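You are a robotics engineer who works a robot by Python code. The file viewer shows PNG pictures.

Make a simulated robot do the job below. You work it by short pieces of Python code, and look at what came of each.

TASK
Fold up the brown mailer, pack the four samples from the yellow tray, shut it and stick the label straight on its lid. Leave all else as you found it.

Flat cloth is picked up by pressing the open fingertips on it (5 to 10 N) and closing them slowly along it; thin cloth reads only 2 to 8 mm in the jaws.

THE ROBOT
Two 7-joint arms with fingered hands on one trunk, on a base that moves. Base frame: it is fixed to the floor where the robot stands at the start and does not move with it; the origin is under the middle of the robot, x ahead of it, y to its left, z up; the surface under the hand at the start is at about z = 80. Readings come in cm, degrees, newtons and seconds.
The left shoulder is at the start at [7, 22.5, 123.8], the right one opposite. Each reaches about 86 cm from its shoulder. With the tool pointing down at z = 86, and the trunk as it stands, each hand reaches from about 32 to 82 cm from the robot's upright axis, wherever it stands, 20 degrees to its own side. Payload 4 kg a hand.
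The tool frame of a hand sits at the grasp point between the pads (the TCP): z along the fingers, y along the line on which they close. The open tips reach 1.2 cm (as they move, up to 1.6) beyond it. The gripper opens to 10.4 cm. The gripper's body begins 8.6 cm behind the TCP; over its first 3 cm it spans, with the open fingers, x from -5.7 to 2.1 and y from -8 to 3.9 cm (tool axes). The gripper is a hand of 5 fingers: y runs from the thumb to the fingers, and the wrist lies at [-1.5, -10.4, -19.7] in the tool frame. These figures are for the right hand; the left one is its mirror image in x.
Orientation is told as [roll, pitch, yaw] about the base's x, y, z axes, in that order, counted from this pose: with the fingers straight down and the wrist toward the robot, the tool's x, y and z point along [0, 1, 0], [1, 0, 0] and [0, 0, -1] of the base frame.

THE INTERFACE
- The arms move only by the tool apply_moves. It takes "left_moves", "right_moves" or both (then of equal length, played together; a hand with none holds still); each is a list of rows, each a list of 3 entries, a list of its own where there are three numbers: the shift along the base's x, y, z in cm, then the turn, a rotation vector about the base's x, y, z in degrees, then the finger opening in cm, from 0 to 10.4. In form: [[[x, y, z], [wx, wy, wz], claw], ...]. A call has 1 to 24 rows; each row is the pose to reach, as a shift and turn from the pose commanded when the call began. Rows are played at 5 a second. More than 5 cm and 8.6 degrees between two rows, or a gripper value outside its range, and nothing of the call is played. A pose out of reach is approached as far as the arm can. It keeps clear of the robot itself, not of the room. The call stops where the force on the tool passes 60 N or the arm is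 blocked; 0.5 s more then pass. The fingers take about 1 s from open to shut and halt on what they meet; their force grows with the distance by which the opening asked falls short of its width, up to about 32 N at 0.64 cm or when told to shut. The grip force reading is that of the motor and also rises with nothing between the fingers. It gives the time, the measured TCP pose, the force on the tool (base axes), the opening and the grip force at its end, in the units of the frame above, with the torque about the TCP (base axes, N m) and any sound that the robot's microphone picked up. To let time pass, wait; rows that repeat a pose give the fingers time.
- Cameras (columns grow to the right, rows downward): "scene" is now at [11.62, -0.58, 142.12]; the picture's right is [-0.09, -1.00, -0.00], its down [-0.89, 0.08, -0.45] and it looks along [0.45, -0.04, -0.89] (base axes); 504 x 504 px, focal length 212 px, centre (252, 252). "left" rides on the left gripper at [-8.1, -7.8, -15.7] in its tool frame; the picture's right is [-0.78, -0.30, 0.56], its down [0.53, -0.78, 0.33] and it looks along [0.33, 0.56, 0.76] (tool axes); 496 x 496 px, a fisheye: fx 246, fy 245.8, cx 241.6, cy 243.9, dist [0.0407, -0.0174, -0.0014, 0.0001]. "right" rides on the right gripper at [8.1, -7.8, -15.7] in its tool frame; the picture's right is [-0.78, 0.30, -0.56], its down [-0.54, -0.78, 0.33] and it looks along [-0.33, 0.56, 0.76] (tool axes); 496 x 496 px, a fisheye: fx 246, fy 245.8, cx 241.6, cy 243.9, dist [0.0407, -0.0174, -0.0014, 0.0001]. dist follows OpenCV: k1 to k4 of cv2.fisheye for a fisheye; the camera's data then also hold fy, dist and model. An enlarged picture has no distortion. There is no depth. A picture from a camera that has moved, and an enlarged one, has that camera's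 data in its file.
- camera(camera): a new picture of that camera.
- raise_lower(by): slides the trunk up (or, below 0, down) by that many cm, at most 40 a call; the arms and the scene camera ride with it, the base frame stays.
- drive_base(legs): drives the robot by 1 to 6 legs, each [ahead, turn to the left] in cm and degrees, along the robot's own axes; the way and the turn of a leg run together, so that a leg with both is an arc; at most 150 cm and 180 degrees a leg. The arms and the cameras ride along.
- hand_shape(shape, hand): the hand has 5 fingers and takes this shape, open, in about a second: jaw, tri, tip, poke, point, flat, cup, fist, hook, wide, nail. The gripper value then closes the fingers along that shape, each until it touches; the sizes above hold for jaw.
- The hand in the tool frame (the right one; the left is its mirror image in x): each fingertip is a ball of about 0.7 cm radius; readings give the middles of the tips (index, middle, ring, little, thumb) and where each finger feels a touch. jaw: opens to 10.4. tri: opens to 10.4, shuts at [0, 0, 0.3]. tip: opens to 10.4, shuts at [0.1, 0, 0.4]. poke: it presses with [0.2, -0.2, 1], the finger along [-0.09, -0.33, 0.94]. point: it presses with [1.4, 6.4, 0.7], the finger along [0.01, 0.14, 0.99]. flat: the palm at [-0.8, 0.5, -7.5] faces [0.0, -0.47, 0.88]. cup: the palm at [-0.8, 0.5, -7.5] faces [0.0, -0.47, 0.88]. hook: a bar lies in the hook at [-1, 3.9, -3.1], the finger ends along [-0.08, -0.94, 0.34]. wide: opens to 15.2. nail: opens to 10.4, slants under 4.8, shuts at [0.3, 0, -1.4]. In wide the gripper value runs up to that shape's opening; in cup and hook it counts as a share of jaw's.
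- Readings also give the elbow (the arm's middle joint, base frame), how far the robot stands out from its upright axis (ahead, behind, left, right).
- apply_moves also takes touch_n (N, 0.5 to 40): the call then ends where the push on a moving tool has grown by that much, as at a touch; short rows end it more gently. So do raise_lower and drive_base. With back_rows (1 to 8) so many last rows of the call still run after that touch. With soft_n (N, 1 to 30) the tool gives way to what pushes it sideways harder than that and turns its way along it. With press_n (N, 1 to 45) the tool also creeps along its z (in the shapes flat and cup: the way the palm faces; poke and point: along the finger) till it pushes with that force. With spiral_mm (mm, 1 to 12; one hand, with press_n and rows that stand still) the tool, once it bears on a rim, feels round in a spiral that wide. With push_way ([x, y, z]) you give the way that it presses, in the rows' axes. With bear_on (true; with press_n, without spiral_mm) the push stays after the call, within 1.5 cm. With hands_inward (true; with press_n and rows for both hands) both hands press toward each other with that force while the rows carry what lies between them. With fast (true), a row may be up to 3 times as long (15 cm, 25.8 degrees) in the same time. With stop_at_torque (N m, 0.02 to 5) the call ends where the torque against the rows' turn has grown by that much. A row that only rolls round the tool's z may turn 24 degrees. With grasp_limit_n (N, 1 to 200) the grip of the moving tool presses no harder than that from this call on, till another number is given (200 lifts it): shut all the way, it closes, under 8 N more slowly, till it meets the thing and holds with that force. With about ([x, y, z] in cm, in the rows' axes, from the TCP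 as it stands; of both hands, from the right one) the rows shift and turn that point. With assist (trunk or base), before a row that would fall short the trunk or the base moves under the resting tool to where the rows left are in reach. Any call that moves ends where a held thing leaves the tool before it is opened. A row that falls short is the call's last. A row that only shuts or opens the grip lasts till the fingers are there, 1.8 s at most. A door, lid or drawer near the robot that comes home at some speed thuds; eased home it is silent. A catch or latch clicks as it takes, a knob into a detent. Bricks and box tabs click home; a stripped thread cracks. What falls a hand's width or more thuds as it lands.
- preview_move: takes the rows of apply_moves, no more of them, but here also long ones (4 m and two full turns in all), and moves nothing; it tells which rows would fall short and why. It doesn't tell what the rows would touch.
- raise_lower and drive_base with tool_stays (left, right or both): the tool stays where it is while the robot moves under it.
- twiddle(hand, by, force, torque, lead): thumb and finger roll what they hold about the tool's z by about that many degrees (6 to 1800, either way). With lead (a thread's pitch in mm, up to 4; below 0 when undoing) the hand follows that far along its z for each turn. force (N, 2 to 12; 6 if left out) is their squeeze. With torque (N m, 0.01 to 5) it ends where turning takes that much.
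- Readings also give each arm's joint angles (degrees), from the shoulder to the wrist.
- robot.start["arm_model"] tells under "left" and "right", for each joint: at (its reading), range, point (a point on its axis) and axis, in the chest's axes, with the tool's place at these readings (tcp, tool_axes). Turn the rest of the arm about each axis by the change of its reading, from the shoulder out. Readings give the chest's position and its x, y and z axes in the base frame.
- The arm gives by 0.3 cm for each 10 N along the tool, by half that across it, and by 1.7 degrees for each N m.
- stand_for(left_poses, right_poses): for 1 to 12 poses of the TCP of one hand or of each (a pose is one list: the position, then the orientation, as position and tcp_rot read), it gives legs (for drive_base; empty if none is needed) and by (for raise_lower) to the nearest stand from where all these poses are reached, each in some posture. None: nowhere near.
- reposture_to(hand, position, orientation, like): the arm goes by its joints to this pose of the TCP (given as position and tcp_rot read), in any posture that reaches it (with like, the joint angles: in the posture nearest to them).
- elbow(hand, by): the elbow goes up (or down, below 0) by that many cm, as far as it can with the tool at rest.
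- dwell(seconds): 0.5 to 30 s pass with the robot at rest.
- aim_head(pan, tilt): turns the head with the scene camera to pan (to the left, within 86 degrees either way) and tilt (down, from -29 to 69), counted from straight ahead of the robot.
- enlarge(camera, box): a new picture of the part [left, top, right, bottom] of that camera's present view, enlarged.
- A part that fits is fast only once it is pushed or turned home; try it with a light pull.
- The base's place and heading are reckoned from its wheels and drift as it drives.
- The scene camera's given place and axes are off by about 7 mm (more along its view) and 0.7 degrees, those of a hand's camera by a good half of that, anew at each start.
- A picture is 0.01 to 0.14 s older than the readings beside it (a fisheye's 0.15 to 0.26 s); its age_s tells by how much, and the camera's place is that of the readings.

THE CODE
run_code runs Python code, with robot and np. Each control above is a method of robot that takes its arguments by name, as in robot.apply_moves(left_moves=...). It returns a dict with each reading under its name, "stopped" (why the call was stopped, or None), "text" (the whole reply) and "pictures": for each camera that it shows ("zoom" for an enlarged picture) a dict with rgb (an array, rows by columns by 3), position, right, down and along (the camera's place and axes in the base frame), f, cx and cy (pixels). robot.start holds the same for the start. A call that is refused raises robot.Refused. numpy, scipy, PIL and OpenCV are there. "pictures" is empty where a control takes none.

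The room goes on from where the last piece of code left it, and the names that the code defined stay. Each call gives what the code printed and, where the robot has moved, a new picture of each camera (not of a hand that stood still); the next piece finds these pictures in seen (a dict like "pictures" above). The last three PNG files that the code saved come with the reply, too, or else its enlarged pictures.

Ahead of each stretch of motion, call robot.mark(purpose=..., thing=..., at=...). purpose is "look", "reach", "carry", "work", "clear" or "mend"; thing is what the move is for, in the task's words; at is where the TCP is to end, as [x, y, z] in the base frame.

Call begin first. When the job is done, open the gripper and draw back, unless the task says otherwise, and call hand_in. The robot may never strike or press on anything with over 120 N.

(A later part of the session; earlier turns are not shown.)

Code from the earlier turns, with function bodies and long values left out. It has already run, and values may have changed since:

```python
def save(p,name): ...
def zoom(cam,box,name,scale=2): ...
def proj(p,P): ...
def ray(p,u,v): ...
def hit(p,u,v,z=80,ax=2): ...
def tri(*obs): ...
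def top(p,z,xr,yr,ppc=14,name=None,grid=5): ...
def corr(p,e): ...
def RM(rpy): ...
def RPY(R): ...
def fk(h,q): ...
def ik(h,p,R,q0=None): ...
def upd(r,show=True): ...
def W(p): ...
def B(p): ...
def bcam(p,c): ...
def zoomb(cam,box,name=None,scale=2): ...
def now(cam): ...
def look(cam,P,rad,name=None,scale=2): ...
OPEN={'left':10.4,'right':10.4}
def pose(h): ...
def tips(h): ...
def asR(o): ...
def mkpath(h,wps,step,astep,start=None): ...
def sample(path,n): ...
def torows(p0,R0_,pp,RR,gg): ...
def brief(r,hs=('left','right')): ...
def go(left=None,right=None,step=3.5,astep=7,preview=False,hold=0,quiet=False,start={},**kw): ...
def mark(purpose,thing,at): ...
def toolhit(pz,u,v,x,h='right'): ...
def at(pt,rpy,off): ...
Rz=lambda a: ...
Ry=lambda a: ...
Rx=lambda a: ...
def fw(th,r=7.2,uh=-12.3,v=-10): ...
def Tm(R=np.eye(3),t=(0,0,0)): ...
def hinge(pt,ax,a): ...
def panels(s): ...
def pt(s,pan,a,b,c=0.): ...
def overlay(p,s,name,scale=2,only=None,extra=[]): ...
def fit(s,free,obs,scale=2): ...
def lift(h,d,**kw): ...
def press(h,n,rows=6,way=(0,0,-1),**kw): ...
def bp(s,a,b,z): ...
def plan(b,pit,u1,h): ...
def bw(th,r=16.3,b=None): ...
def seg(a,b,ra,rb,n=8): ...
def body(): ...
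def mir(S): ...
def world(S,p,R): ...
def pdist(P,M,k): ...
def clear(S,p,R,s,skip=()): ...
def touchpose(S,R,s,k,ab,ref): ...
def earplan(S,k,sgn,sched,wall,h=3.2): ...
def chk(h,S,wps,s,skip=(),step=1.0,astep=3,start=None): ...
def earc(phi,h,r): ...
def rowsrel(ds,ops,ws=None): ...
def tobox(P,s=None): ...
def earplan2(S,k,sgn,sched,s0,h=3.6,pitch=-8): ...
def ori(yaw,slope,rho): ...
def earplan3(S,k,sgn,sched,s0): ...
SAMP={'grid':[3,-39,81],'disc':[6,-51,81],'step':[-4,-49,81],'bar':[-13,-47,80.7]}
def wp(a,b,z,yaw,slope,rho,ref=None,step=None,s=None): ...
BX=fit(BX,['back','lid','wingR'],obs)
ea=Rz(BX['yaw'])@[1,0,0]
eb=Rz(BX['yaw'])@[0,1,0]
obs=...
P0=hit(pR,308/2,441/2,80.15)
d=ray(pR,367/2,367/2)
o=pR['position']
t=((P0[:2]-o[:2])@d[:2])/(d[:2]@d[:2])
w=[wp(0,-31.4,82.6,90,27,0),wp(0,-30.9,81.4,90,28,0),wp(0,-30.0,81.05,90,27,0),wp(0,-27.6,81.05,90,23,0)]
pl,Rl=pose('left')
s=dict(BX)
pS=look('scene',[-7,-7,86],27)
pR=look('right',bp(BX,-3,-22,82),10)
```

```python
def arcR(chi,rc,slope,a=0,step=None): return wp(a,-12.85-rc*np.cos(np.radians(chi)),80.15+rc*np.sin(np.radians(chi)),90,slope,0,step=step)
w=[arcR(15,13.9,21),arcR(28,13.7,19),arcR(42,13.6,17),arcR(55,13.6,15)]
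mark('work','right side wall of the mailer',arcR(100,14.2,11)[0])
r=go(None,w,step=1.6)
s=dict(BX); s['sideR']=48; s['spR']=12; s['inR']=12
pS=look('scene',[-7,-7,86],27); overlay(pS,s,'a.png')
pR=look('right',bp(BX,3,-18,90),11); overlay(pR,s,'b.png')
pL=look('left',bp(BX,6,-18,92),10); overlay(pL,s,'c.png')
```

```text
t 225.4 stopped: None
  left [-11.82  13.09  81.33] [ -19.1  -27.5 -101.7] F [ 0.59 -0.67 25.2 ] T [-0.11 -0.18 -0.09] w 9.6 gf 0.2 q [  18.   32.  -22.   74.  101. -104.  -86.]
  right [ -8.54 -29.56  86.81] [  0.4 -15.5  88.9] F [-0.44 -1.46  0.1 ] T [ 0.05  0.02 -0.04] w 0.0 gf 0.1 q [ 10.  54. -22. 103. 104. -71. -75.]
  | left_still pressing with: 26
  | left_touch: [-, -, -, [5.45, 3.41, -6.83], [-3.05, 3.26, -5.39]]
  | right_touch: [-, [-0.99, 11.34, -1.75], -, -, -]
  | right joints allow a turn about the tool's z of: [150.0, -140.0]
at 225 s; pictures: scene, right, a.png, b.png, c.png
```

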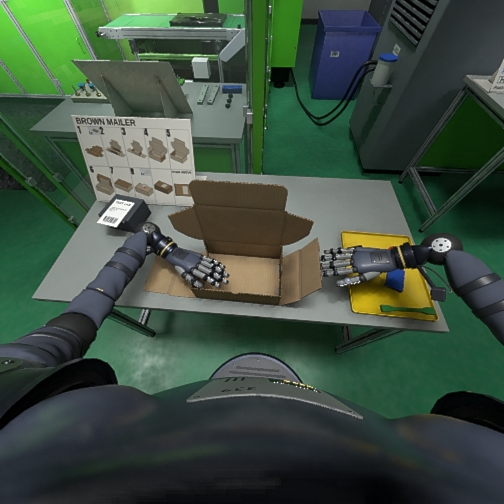

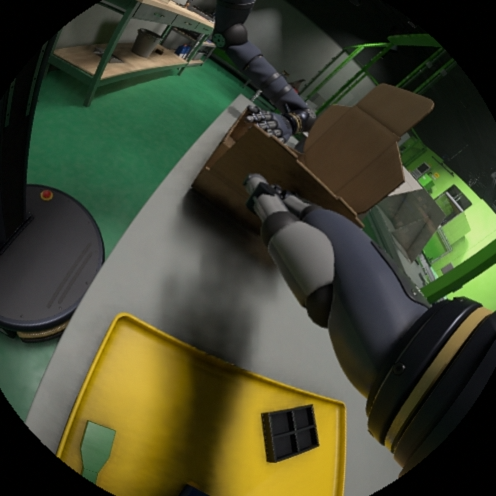

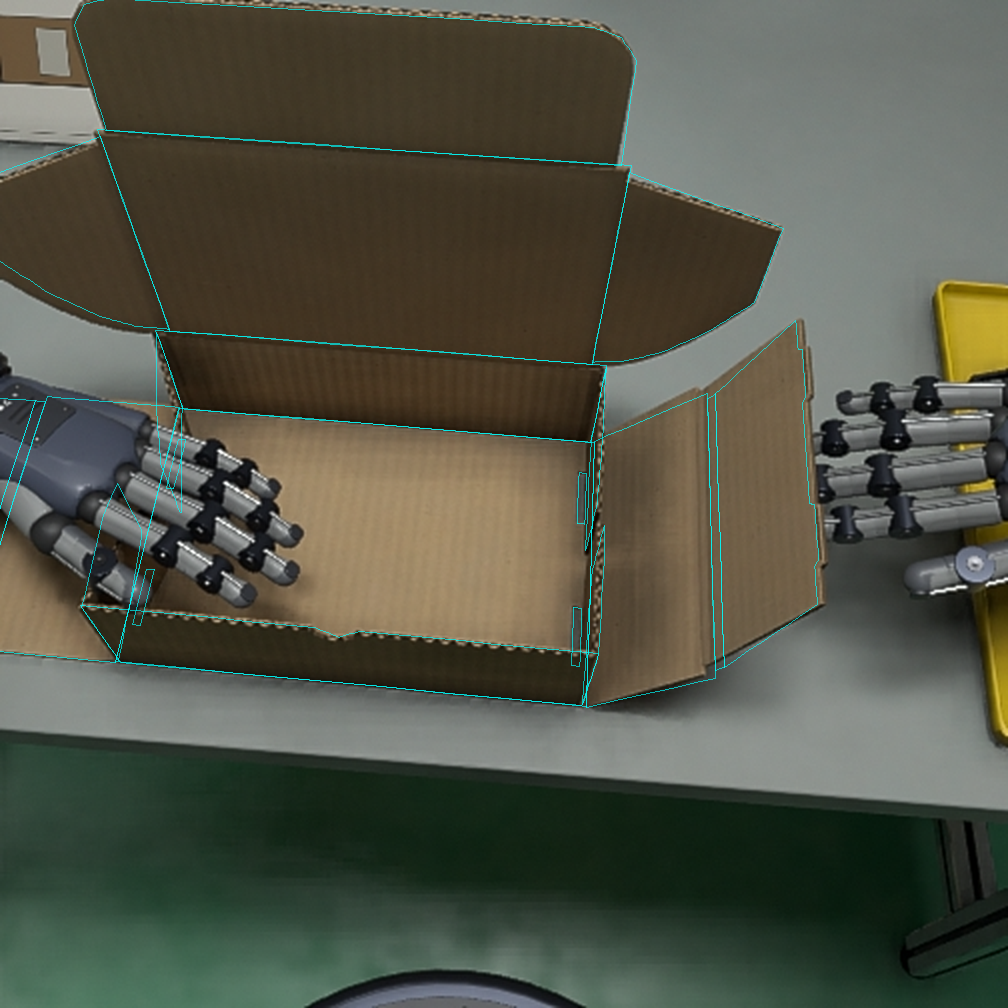

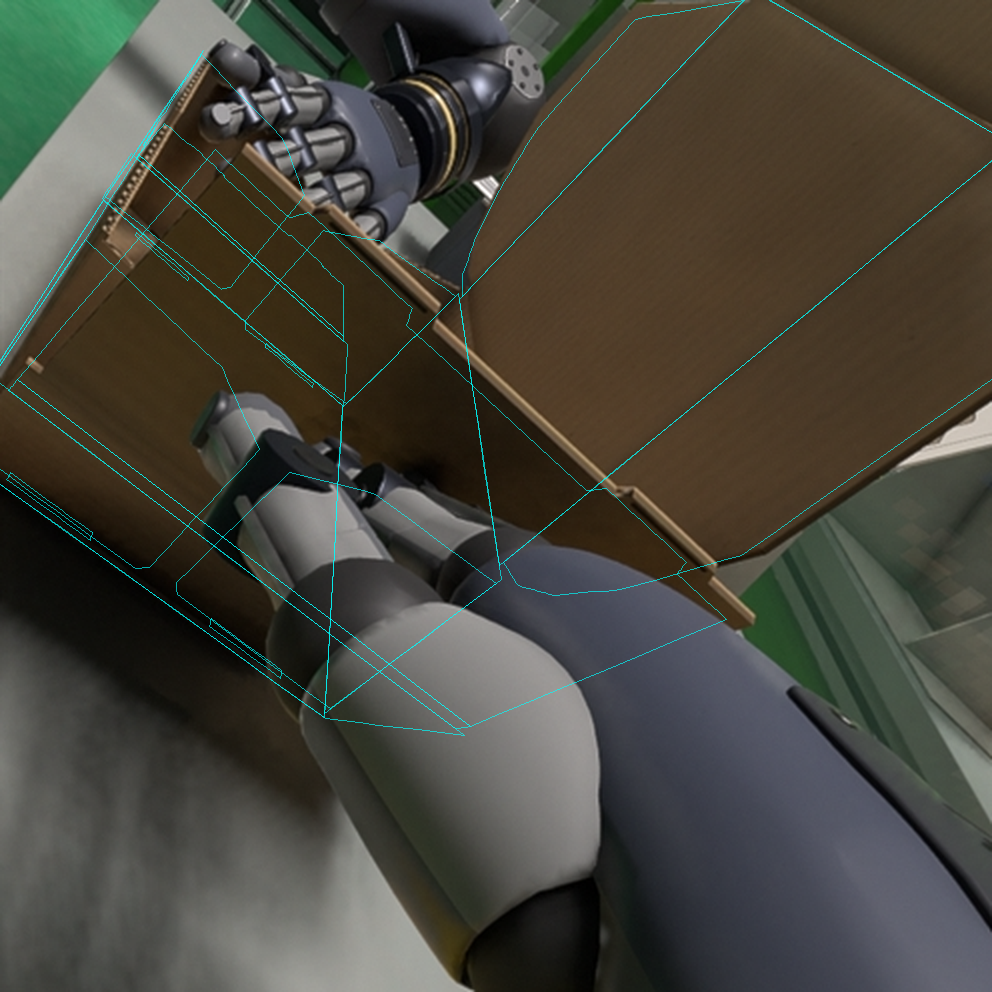

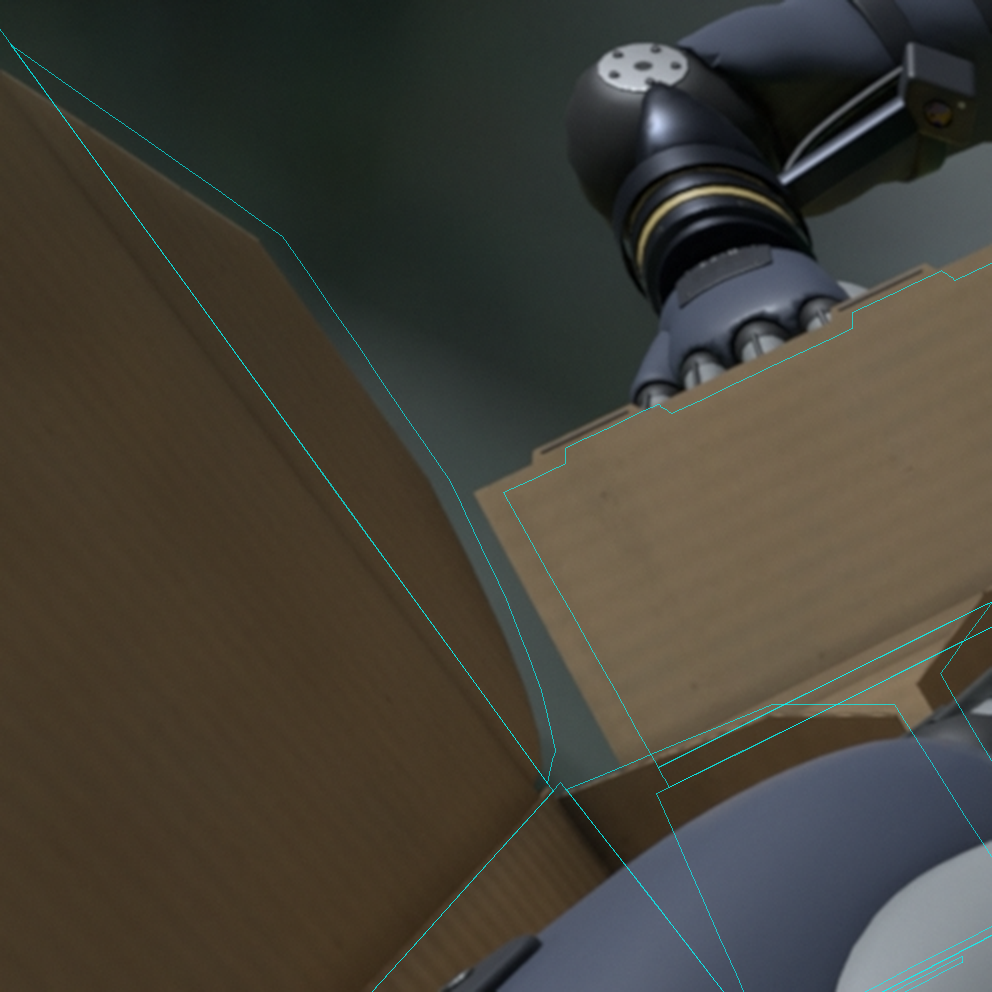

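```python
SP3={'grid':look('right',SAMP['grid'],6,'s3_grid.png')}
w=[arcR(66,13.7,14),arcR(78,13.8,13),arcR(90,14.0,12),arcR(99,14.2,11)]
r=go(None,w,step=1.0,touch_n=4)
print([tobox(t).round(2) for t in tips('right')])
s=dict(BX); s['sideR']=90; s['spR']=15; s['inR']=15
pS=look('scene',[-7,-7,88],24); overlay(pS,s,'a.png')
pL=look('left',bp(BX,3,-13,90),12); overlay(pL,s,'c.png')
```

```text
t 230.2 stopped: None
  left [-11.68  13.08  81.25] [ -18.4  -27.6 -102. ] F [-0.65 -0.28 24.4 ] T [-0.23 -0.45 -0.05] w 9.6 gf 0.0 q [  18.   32.  -22.   75.  100. -104.  -86.]
  right [ -8.61 -19.13  88.95] [ -0.2 -19.6  88.7] F [ 0.62 -2.32  0.3 ] T [ 0.16 -0.03  0.01] w 0.0 gf 0.0 q [ 14.  45. -29. 110.  95. -66. -62.]
  | left_still pressing with: 26
  | left_touch: [-, -, -, [5.26, 3.28, -6.54], [-2.95, 3.23, -5.37]]
  | right_touch: [-, [-1.01, 11.13, -1.67], -, -, -]
  | right joints allow a turn about the tool's z of: [140.0, -160.0]
[array([ -2.26, -11.67,  94.19]), array([ -0.19, -10.52,  94.45]), array([  2.13, -11.51,  94.49]), array([  4.36, -14.  ,  94.91]), array([ -5.14, -16.27,  95.26])]
at 231 s; pictures: scene, right, s3_grid.png, a.png, c.png
```

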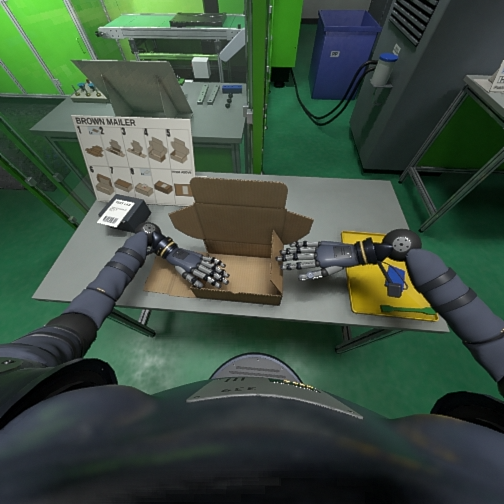

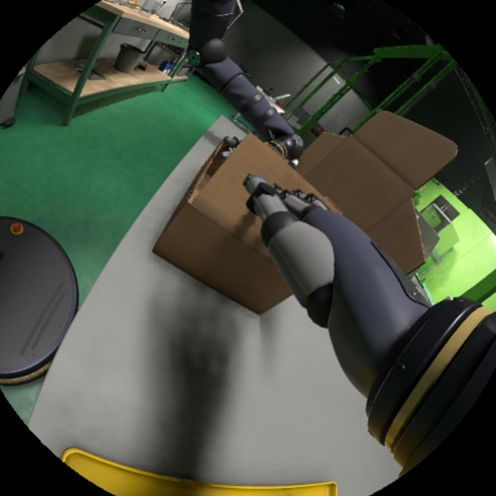

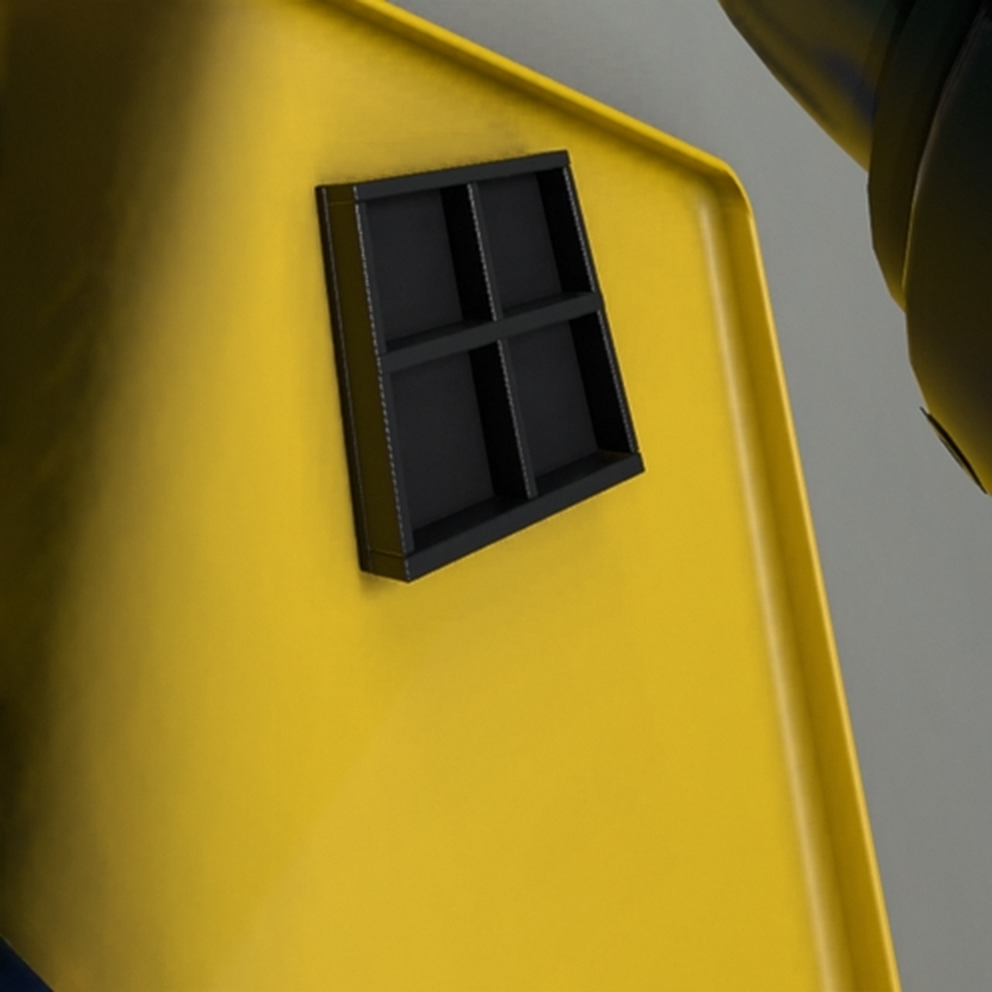

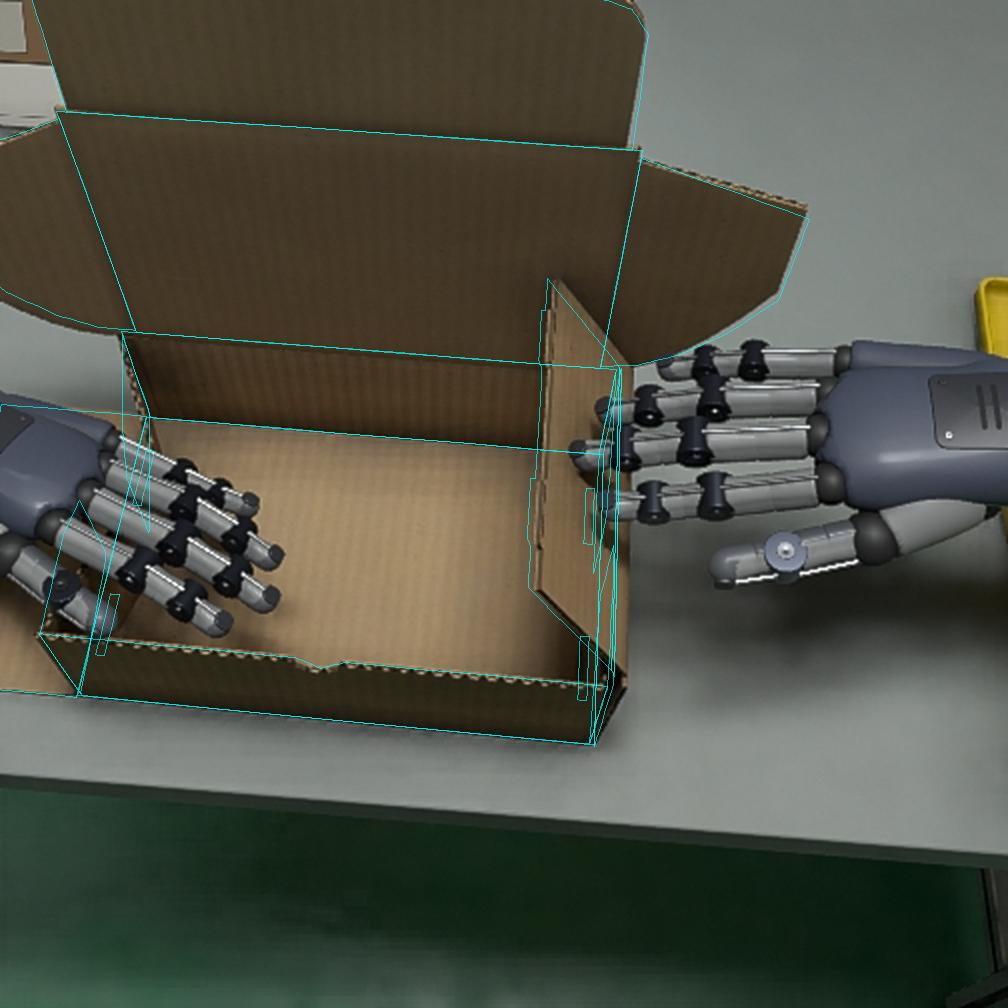

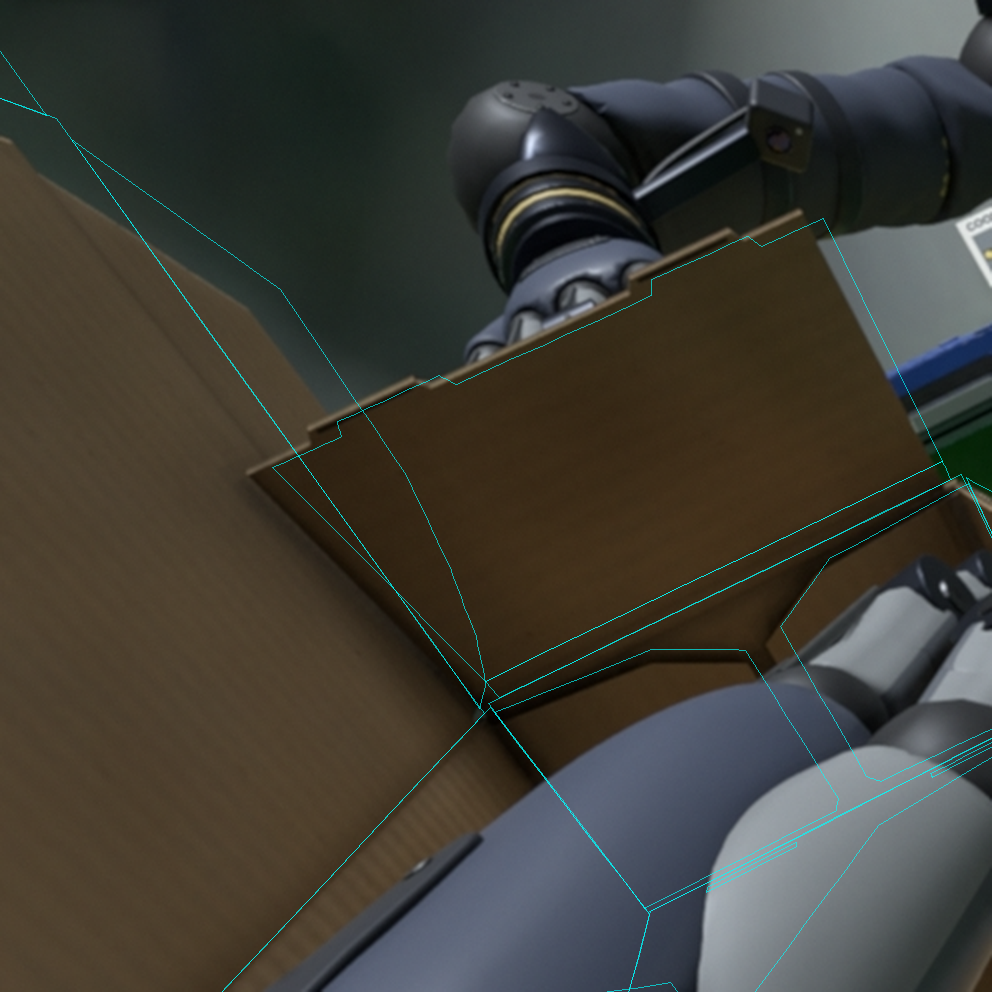

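```python
upd(robot.hand_shape(shape='jaw',hand='right'),False); OPEN['right']=10.4
def jawpose(side,F,pitch,g,a=-0.5,s=None):
    # F: middle fingertip centre (x inward from the side crease, z over the floor); side -1 right, +1 left
    s=s or BX; o=RM([0,pitch,-side*90+s['yaw']])
    off=np.array([0,g/2+0.7,0.38+0.4*np.sin(np.pi*g/10.4)])
    return (at(bp(s,a,side*(12.85-F[0]),80.15+F[1]),o,off),o,g)
def Fpos(Th,r):
    t=np.radians(Th); sp=t/2; return np.array([0.65*np.sin(sp)+r*np.sin(t)-0.8*np.cos(t),8.4+0.65*np.cos(sp)+r*np.cos(t)+0.8*np.sin(t)])
def rawrows(h,poses,**kw):
    P=np.array([x[0] for x in poses]); Rr=np.array([asR(x[1]) for x in poses]); G=np.array([x[2] for x in poses])
    r=robot.apply_moves(**{h+'_moves':torows(*pose(h),P,Rr,G)},**kw); upd(r,False); OPEN[h]=float(G[-1]); return r
print([tobox(t).round(2) for t in tips('right')])
Fn=tobox(tips('right')[1]); F0=np.array([Fn[1]+12.85,Fn[2]-80.15]); print(F0)
seq=[(F0+[0.4,1.1],-22,9.75),(F0+[1.0,2.3],-25,9.1),(Fpos(12,5.2),-28,8.45),(Fpos(25,5.6),-31,7.8),(Fpos(38,5.8),-33,7.1),(Fpos(51,5.8),-33,7.1),(Fpos(64,5.8),-33,7.1),(Fpos(75,5.8),-33,7.1),(Fpos(84,5.8),-33,7.1),(Fpos(90,5.8),-33,7.1)]
poses=[jawpose(-1,*x) for x in seq]
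for x,q in zip(seq,poses): print(x[0].round(1),q[0])
mark('work','right inner wall of the mailer',jawpose(-1,Fpos(180,4.9),0,0.75)[0])
r=rawrows('right',poses,grasp_limit_n=15); brief(r)
print([tobox(t).round(2) for t in tips('right')])
s=dict(BX); s['sideR']=90; s['spR']=45; s['inR']=45
pS=look('scene',[-7,-9,87],16); overlay(pS,s,'a.png')
pL=look('left',bp(BX,0,-10,87),11); overlay(pL,s,'c.png')
pR=look('right',bp(BX,-4,-12,86),8); overlay(pR,s,'b.png')
```

```text
[array([ -1.76, -14.22,  90.57]), array([ -0.13, -13.74,  90.65]), array([  1.61, -13.73,  91.16]), array([  3.29, -14.86,  92.75]), array([ -1.86, -24.55,  86.62])]
[-0.89 10.5 ]
[-0.5 11.6] [ -7.92 -17.92  90.09]
[ 0.1 12.8] [ -7.91 -16.96  91.21]
[ 0.4 14.3] [ -7.89 -16.35  92.67]
[ 1.8 14.4] [ -7.86 -14.59  92.8 ]
[ 3.2 14.1] [ -7.82 -12.89  92.51]
[ 4.3 13.3] [ -7.8  -11.76  91.69]
[ 5.2 12.2] [ -7.78 -10.84  90.65]
[ 5.8 11.2] [ -7.77 -10.25  89.63]
[ 6.1 10.3] [-7.76 -9.92 88.72]
[6.3 9.7] [-7.76 -9.78 88.1 ]
t 233.9 stopped: None
  left [-11.68  13.06  81.19] [ -19.   -27.7 -101.8] F [ 0.48 -1.42 25.3 ] T [-0.11 -0.16 -0.13] w 9.6 gf 0.0 q [  18.   32.  -22.   74.  101. -104.  -86.]
  right [-7.92 -9.84 88.14] [ -0.1 -33.2  89.2] F [ 0.79 -1.03  2.2 ] T [ 0.13 -0.03 -0.02] w 7.26 gf 0.0 q [ 14.  32. -32. 103.  97. -61. -69.]
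  | left_still pressing with: 26
  | left_touch: [-, -, -, [5.38, 3.58, -6.72], [-3.01, 3.25, -5.44]]
  | right_touch: [[0.62, 4.02, 1.01], [-1.1, 4.45, 1.27], -, -, -]
  | right joints allow a turn about the tool's z of: [120.0, -150.0]
[array([-1.25, -6.79, 90.22]), array([ 0.44, -6.83, 90.2 ]), array([ 2.07, -6.99, 90.54]), array([ 3.6 , -7.47, 91.72]), array([ -0.63, -14.08,  85.43])]
at 234 s; pictures: scene, right, a.png, c.png, b.png
```

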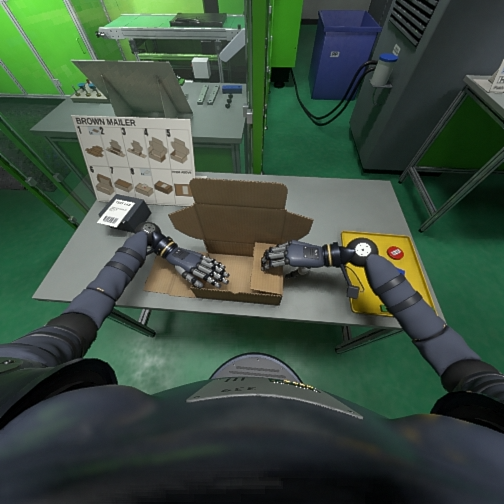

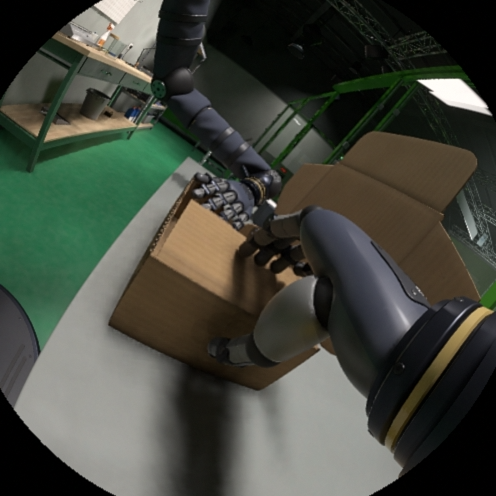

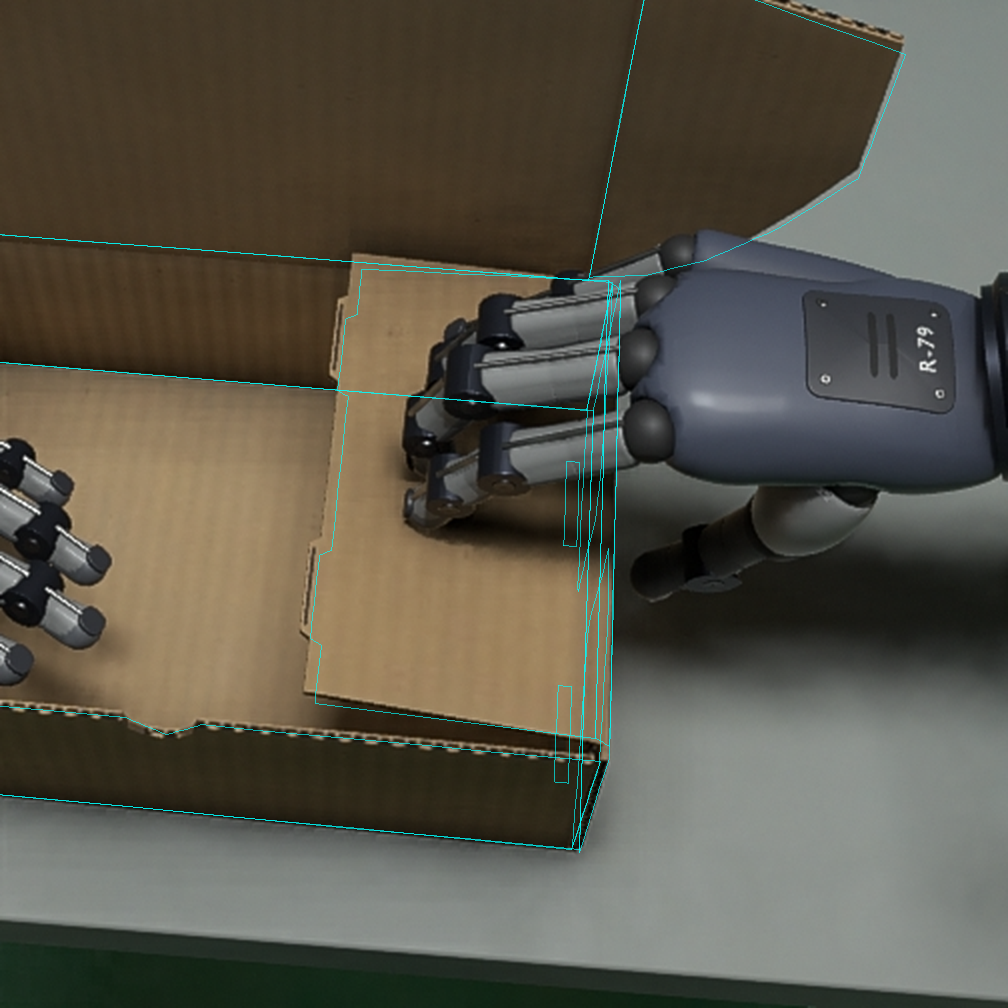

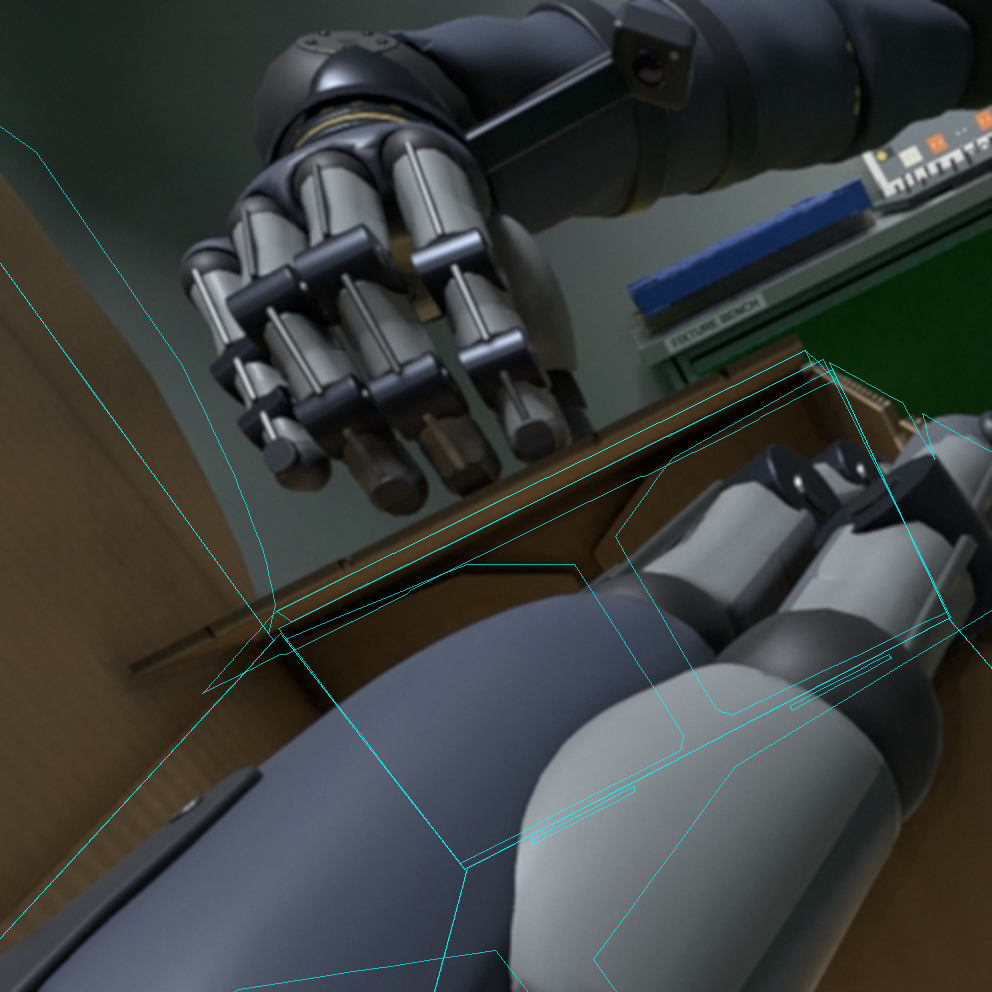

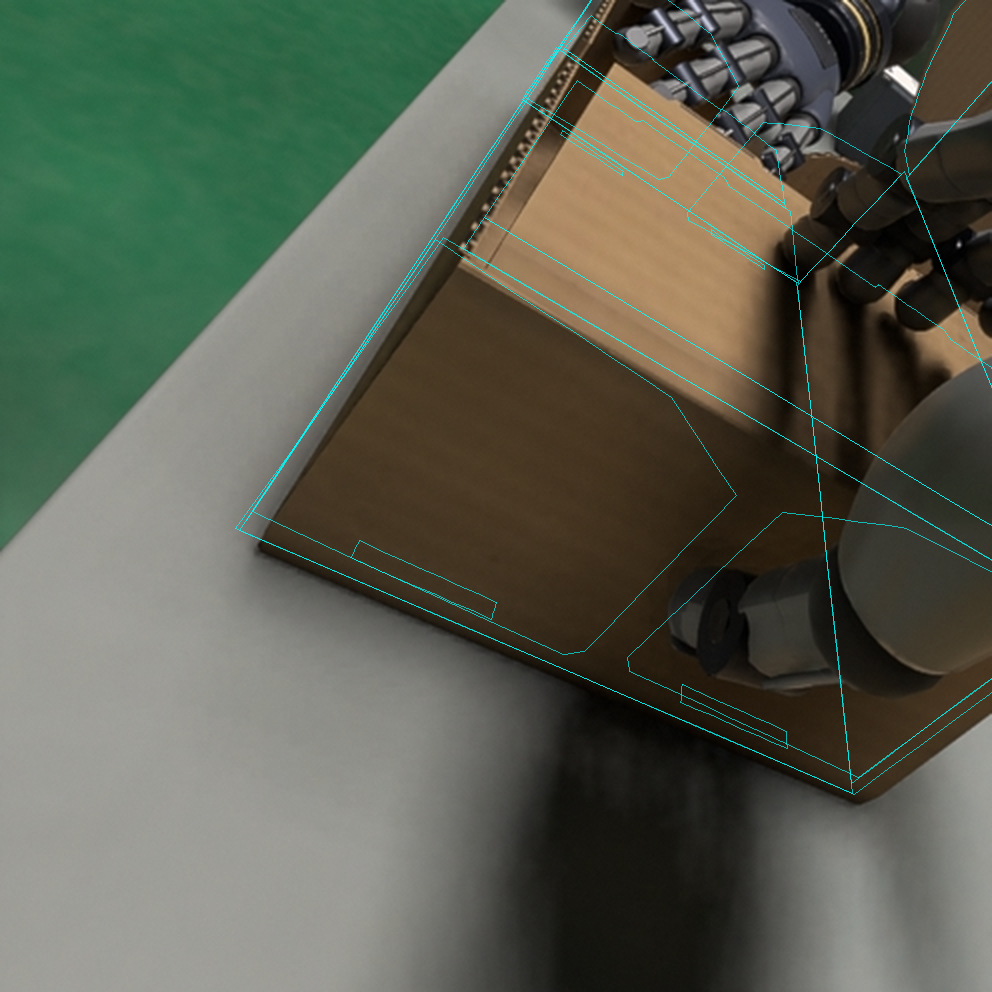

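```python
def rollseq(lst):
    out=[]
    for Th,r_,zT in lst:
        F=Fpos(Th,r_); T=np.array([-0.85,zT]); d=F-T
        out.append((F,-np.degrees(np.arctan2(d[1],d[0])),float(np.linalg.norm(d)-1.45)))
    return out
seq=rollseq([(102,5.7,4.9),(112,5.6,4.8),(121,5.5,4.6),(130,5.4,4.5),(138,5.3,4.4),(146,5.2,4.2),(153,5.1,4.1),(160,5.0,4.0),(166,5.0,3.9)])
for x in seq: print(x[0].round(1),round(x[1]),round(x[2],2))
poses=[jawpose(-1,*x) for x in seq]
r=rawrows('right',poses+poses[-1:]); brief(r)
print([tobox(t).round(2) for t in tips('right')])
s=dict(BX); s['sideR']=90; s['spR']=83; s['inR']=83
pS=look('scene',[-7,-9,85],13); overlay(pS,s,'a.png')
pR=look('right',bp(BX,-4,-12,86),8); overlay(pR,s,'b.png')
```

```text
[6.2 8.4] -26 6.47
[6.  7.4] -21 5.91
[5.7 6.6] -17 5.38
[5.2 5.8] -12 4.78
[4.7 5.2] -8 4.21
[4.2 4.7] -6 3.62
[3.7 4.4] -3 3.07
[3.1 4.1] -1 2.5
[2.6 3.8] 1 2.03
t 236.4 stopped: None
  left [-11.63  13.18  81.42] [ -18.1  -27.7 -102. ] F [-1.04 -0.38 25.8 ] T [-0.27 -0.41 -0.04] w 9.6 gf 0.0 q [  18.   32.  -22.   75.  101. -104.  -86.]
  right [ -7.87 -11.06  84.61] [ 0.   1.5 88.6] F [-0.16  2.54  0.  ] T [0.01 0.   0.02] w 3.05 gf 7.8 q [ 29.  30. -49. 108.  63. -74. -36.]
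  | left_still pressing with: 26
  | left_touch: [-, -, -, [5.4, 3.44, -6.32], [-2.85, 3.28, -5.4]]
  | right_touch: [[0.6, 1.69, 0.53], [-1.11, 1.68, 0.53], -, -, -]
  | right joints allow a turn about the tool's z of: [130.0, -170.0]
[array([-1.3 , -9.61, 84.32]), array([ 0.44, -9.6 , 84.25]), array([ 2.11, -9.12, 84.57]), array([ 3.83, -9.67, 85.75]), array([ -0.72, -13.5 ,  84.52])]
at 237 s; pictures: scene, right, a.png, b.png
```

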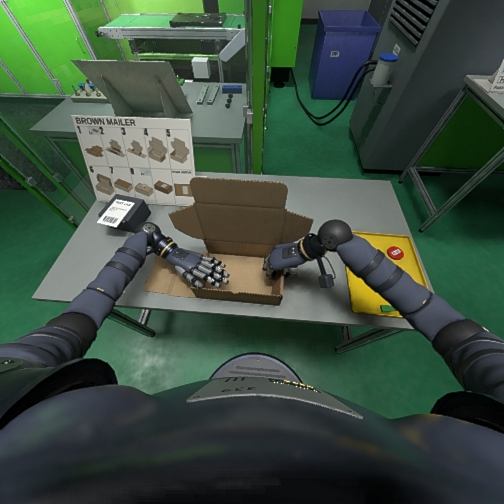

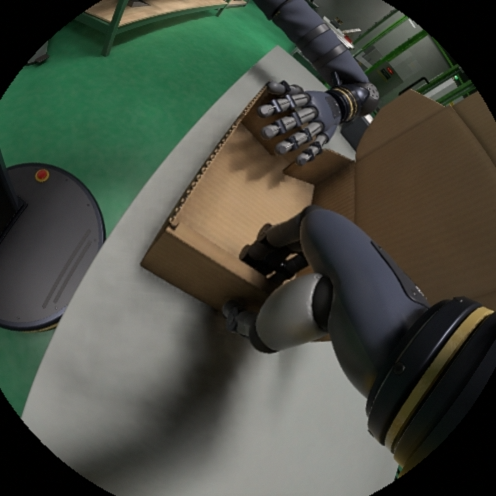

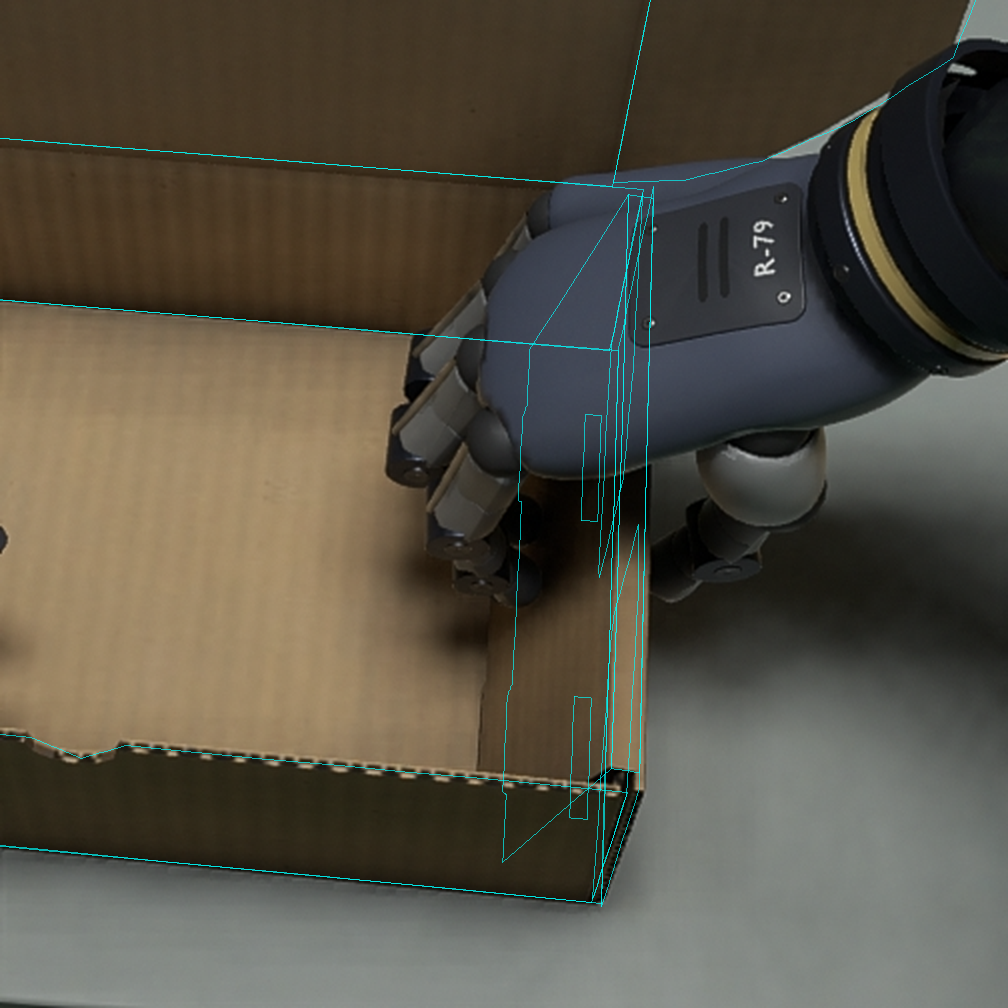

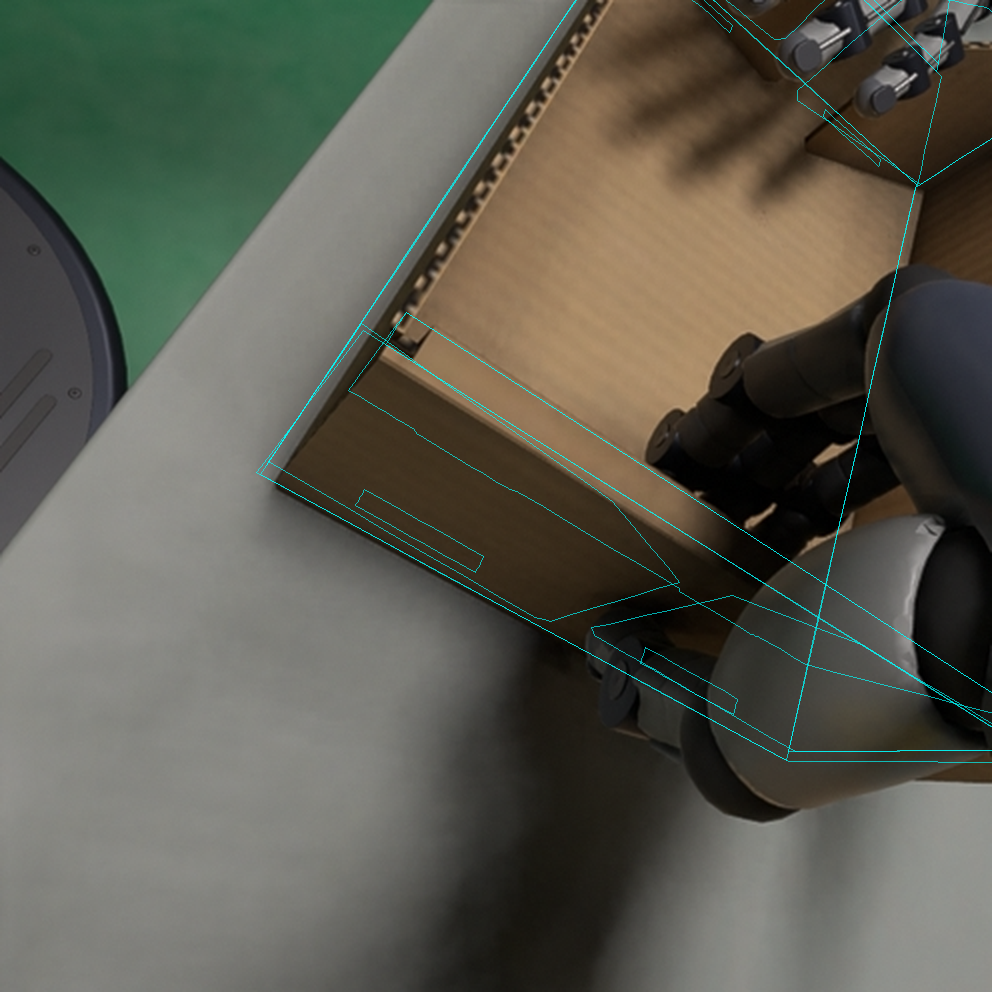

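```python
pr,Rr=pose('right'); ea=Rz(BX['yaw'])@[1,0,0]; eb=Rz(BX['yaw'])@[0,1,0]
poses=[(pr-eb*d,Rr,g) for d,g in [(0.2,1.55),(0.42,1.1),(0.62,0.6),(0.78,0),(0.8,0),(0.8,0),(0.8,0)]]
r=rawrows('right',poses,grasp_limit_n=20); brief(r)
print([tobox(t).round(2) for t in tips('right')])
s=dict(BX); s['sideR']=90; s['spR']=90; s['inR']=90
pS=look('scene',[-7,-9,85],13); overlay(pS,s,'a.png')
pR=look('right',bp(BX,-4,-12,86),8); overlay(pR,s,'b.png')
```

```text
t 239.7 stopped: None
  left [-11.77  13.25  81.15] [ -19.3  -27.6 -101.7] F [ 0.96 -0.88 27.1 ] T [-0.    0.08 -0.1 ] w 9.6 gf 0.1 q [  18.   32.  -22.   74.  100. -104.  -85.]
  right [ -7.84 -11.63  84.57] [ 0.1  1.2 88.8] F [-1.12  4.98  0.  ] T [ 0.03 -0.04  0.05] w 1.25 gf 19.6 q [ 29.  31. -48. 108.  64. -74. -38.]
  | left_mean force: [-0.29, -1.41, 27.09]
  | left_still pressing with: 26
  | left_touch: [-, -, -, [5.47, 3.75, -6.57], [-2.94, 3.32, -5.39]]
  | right_mean force: [0.81, 5.88, 0.09]
  | right_touch: [[0.62, 0.83, 0.3], [-1.09, 0.8, 0.2], -, [-4.26, 0.8, -1.2], [0.0, -0.18, 0.01]]
  | right joints allow a turn about the tool's z of: [140.0, -170.0]
[array([ -1.12, -11.09,  84.24]), array([  0.57, -11.12,  84.26]), array([  2.18, -10.98,  84.65]), array([  3.74, -11.1 ,  85.74]), array([ -0.64, -12.94,  84.57])]
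at 240 s; pictures: scene, right, a.png, b.png
```

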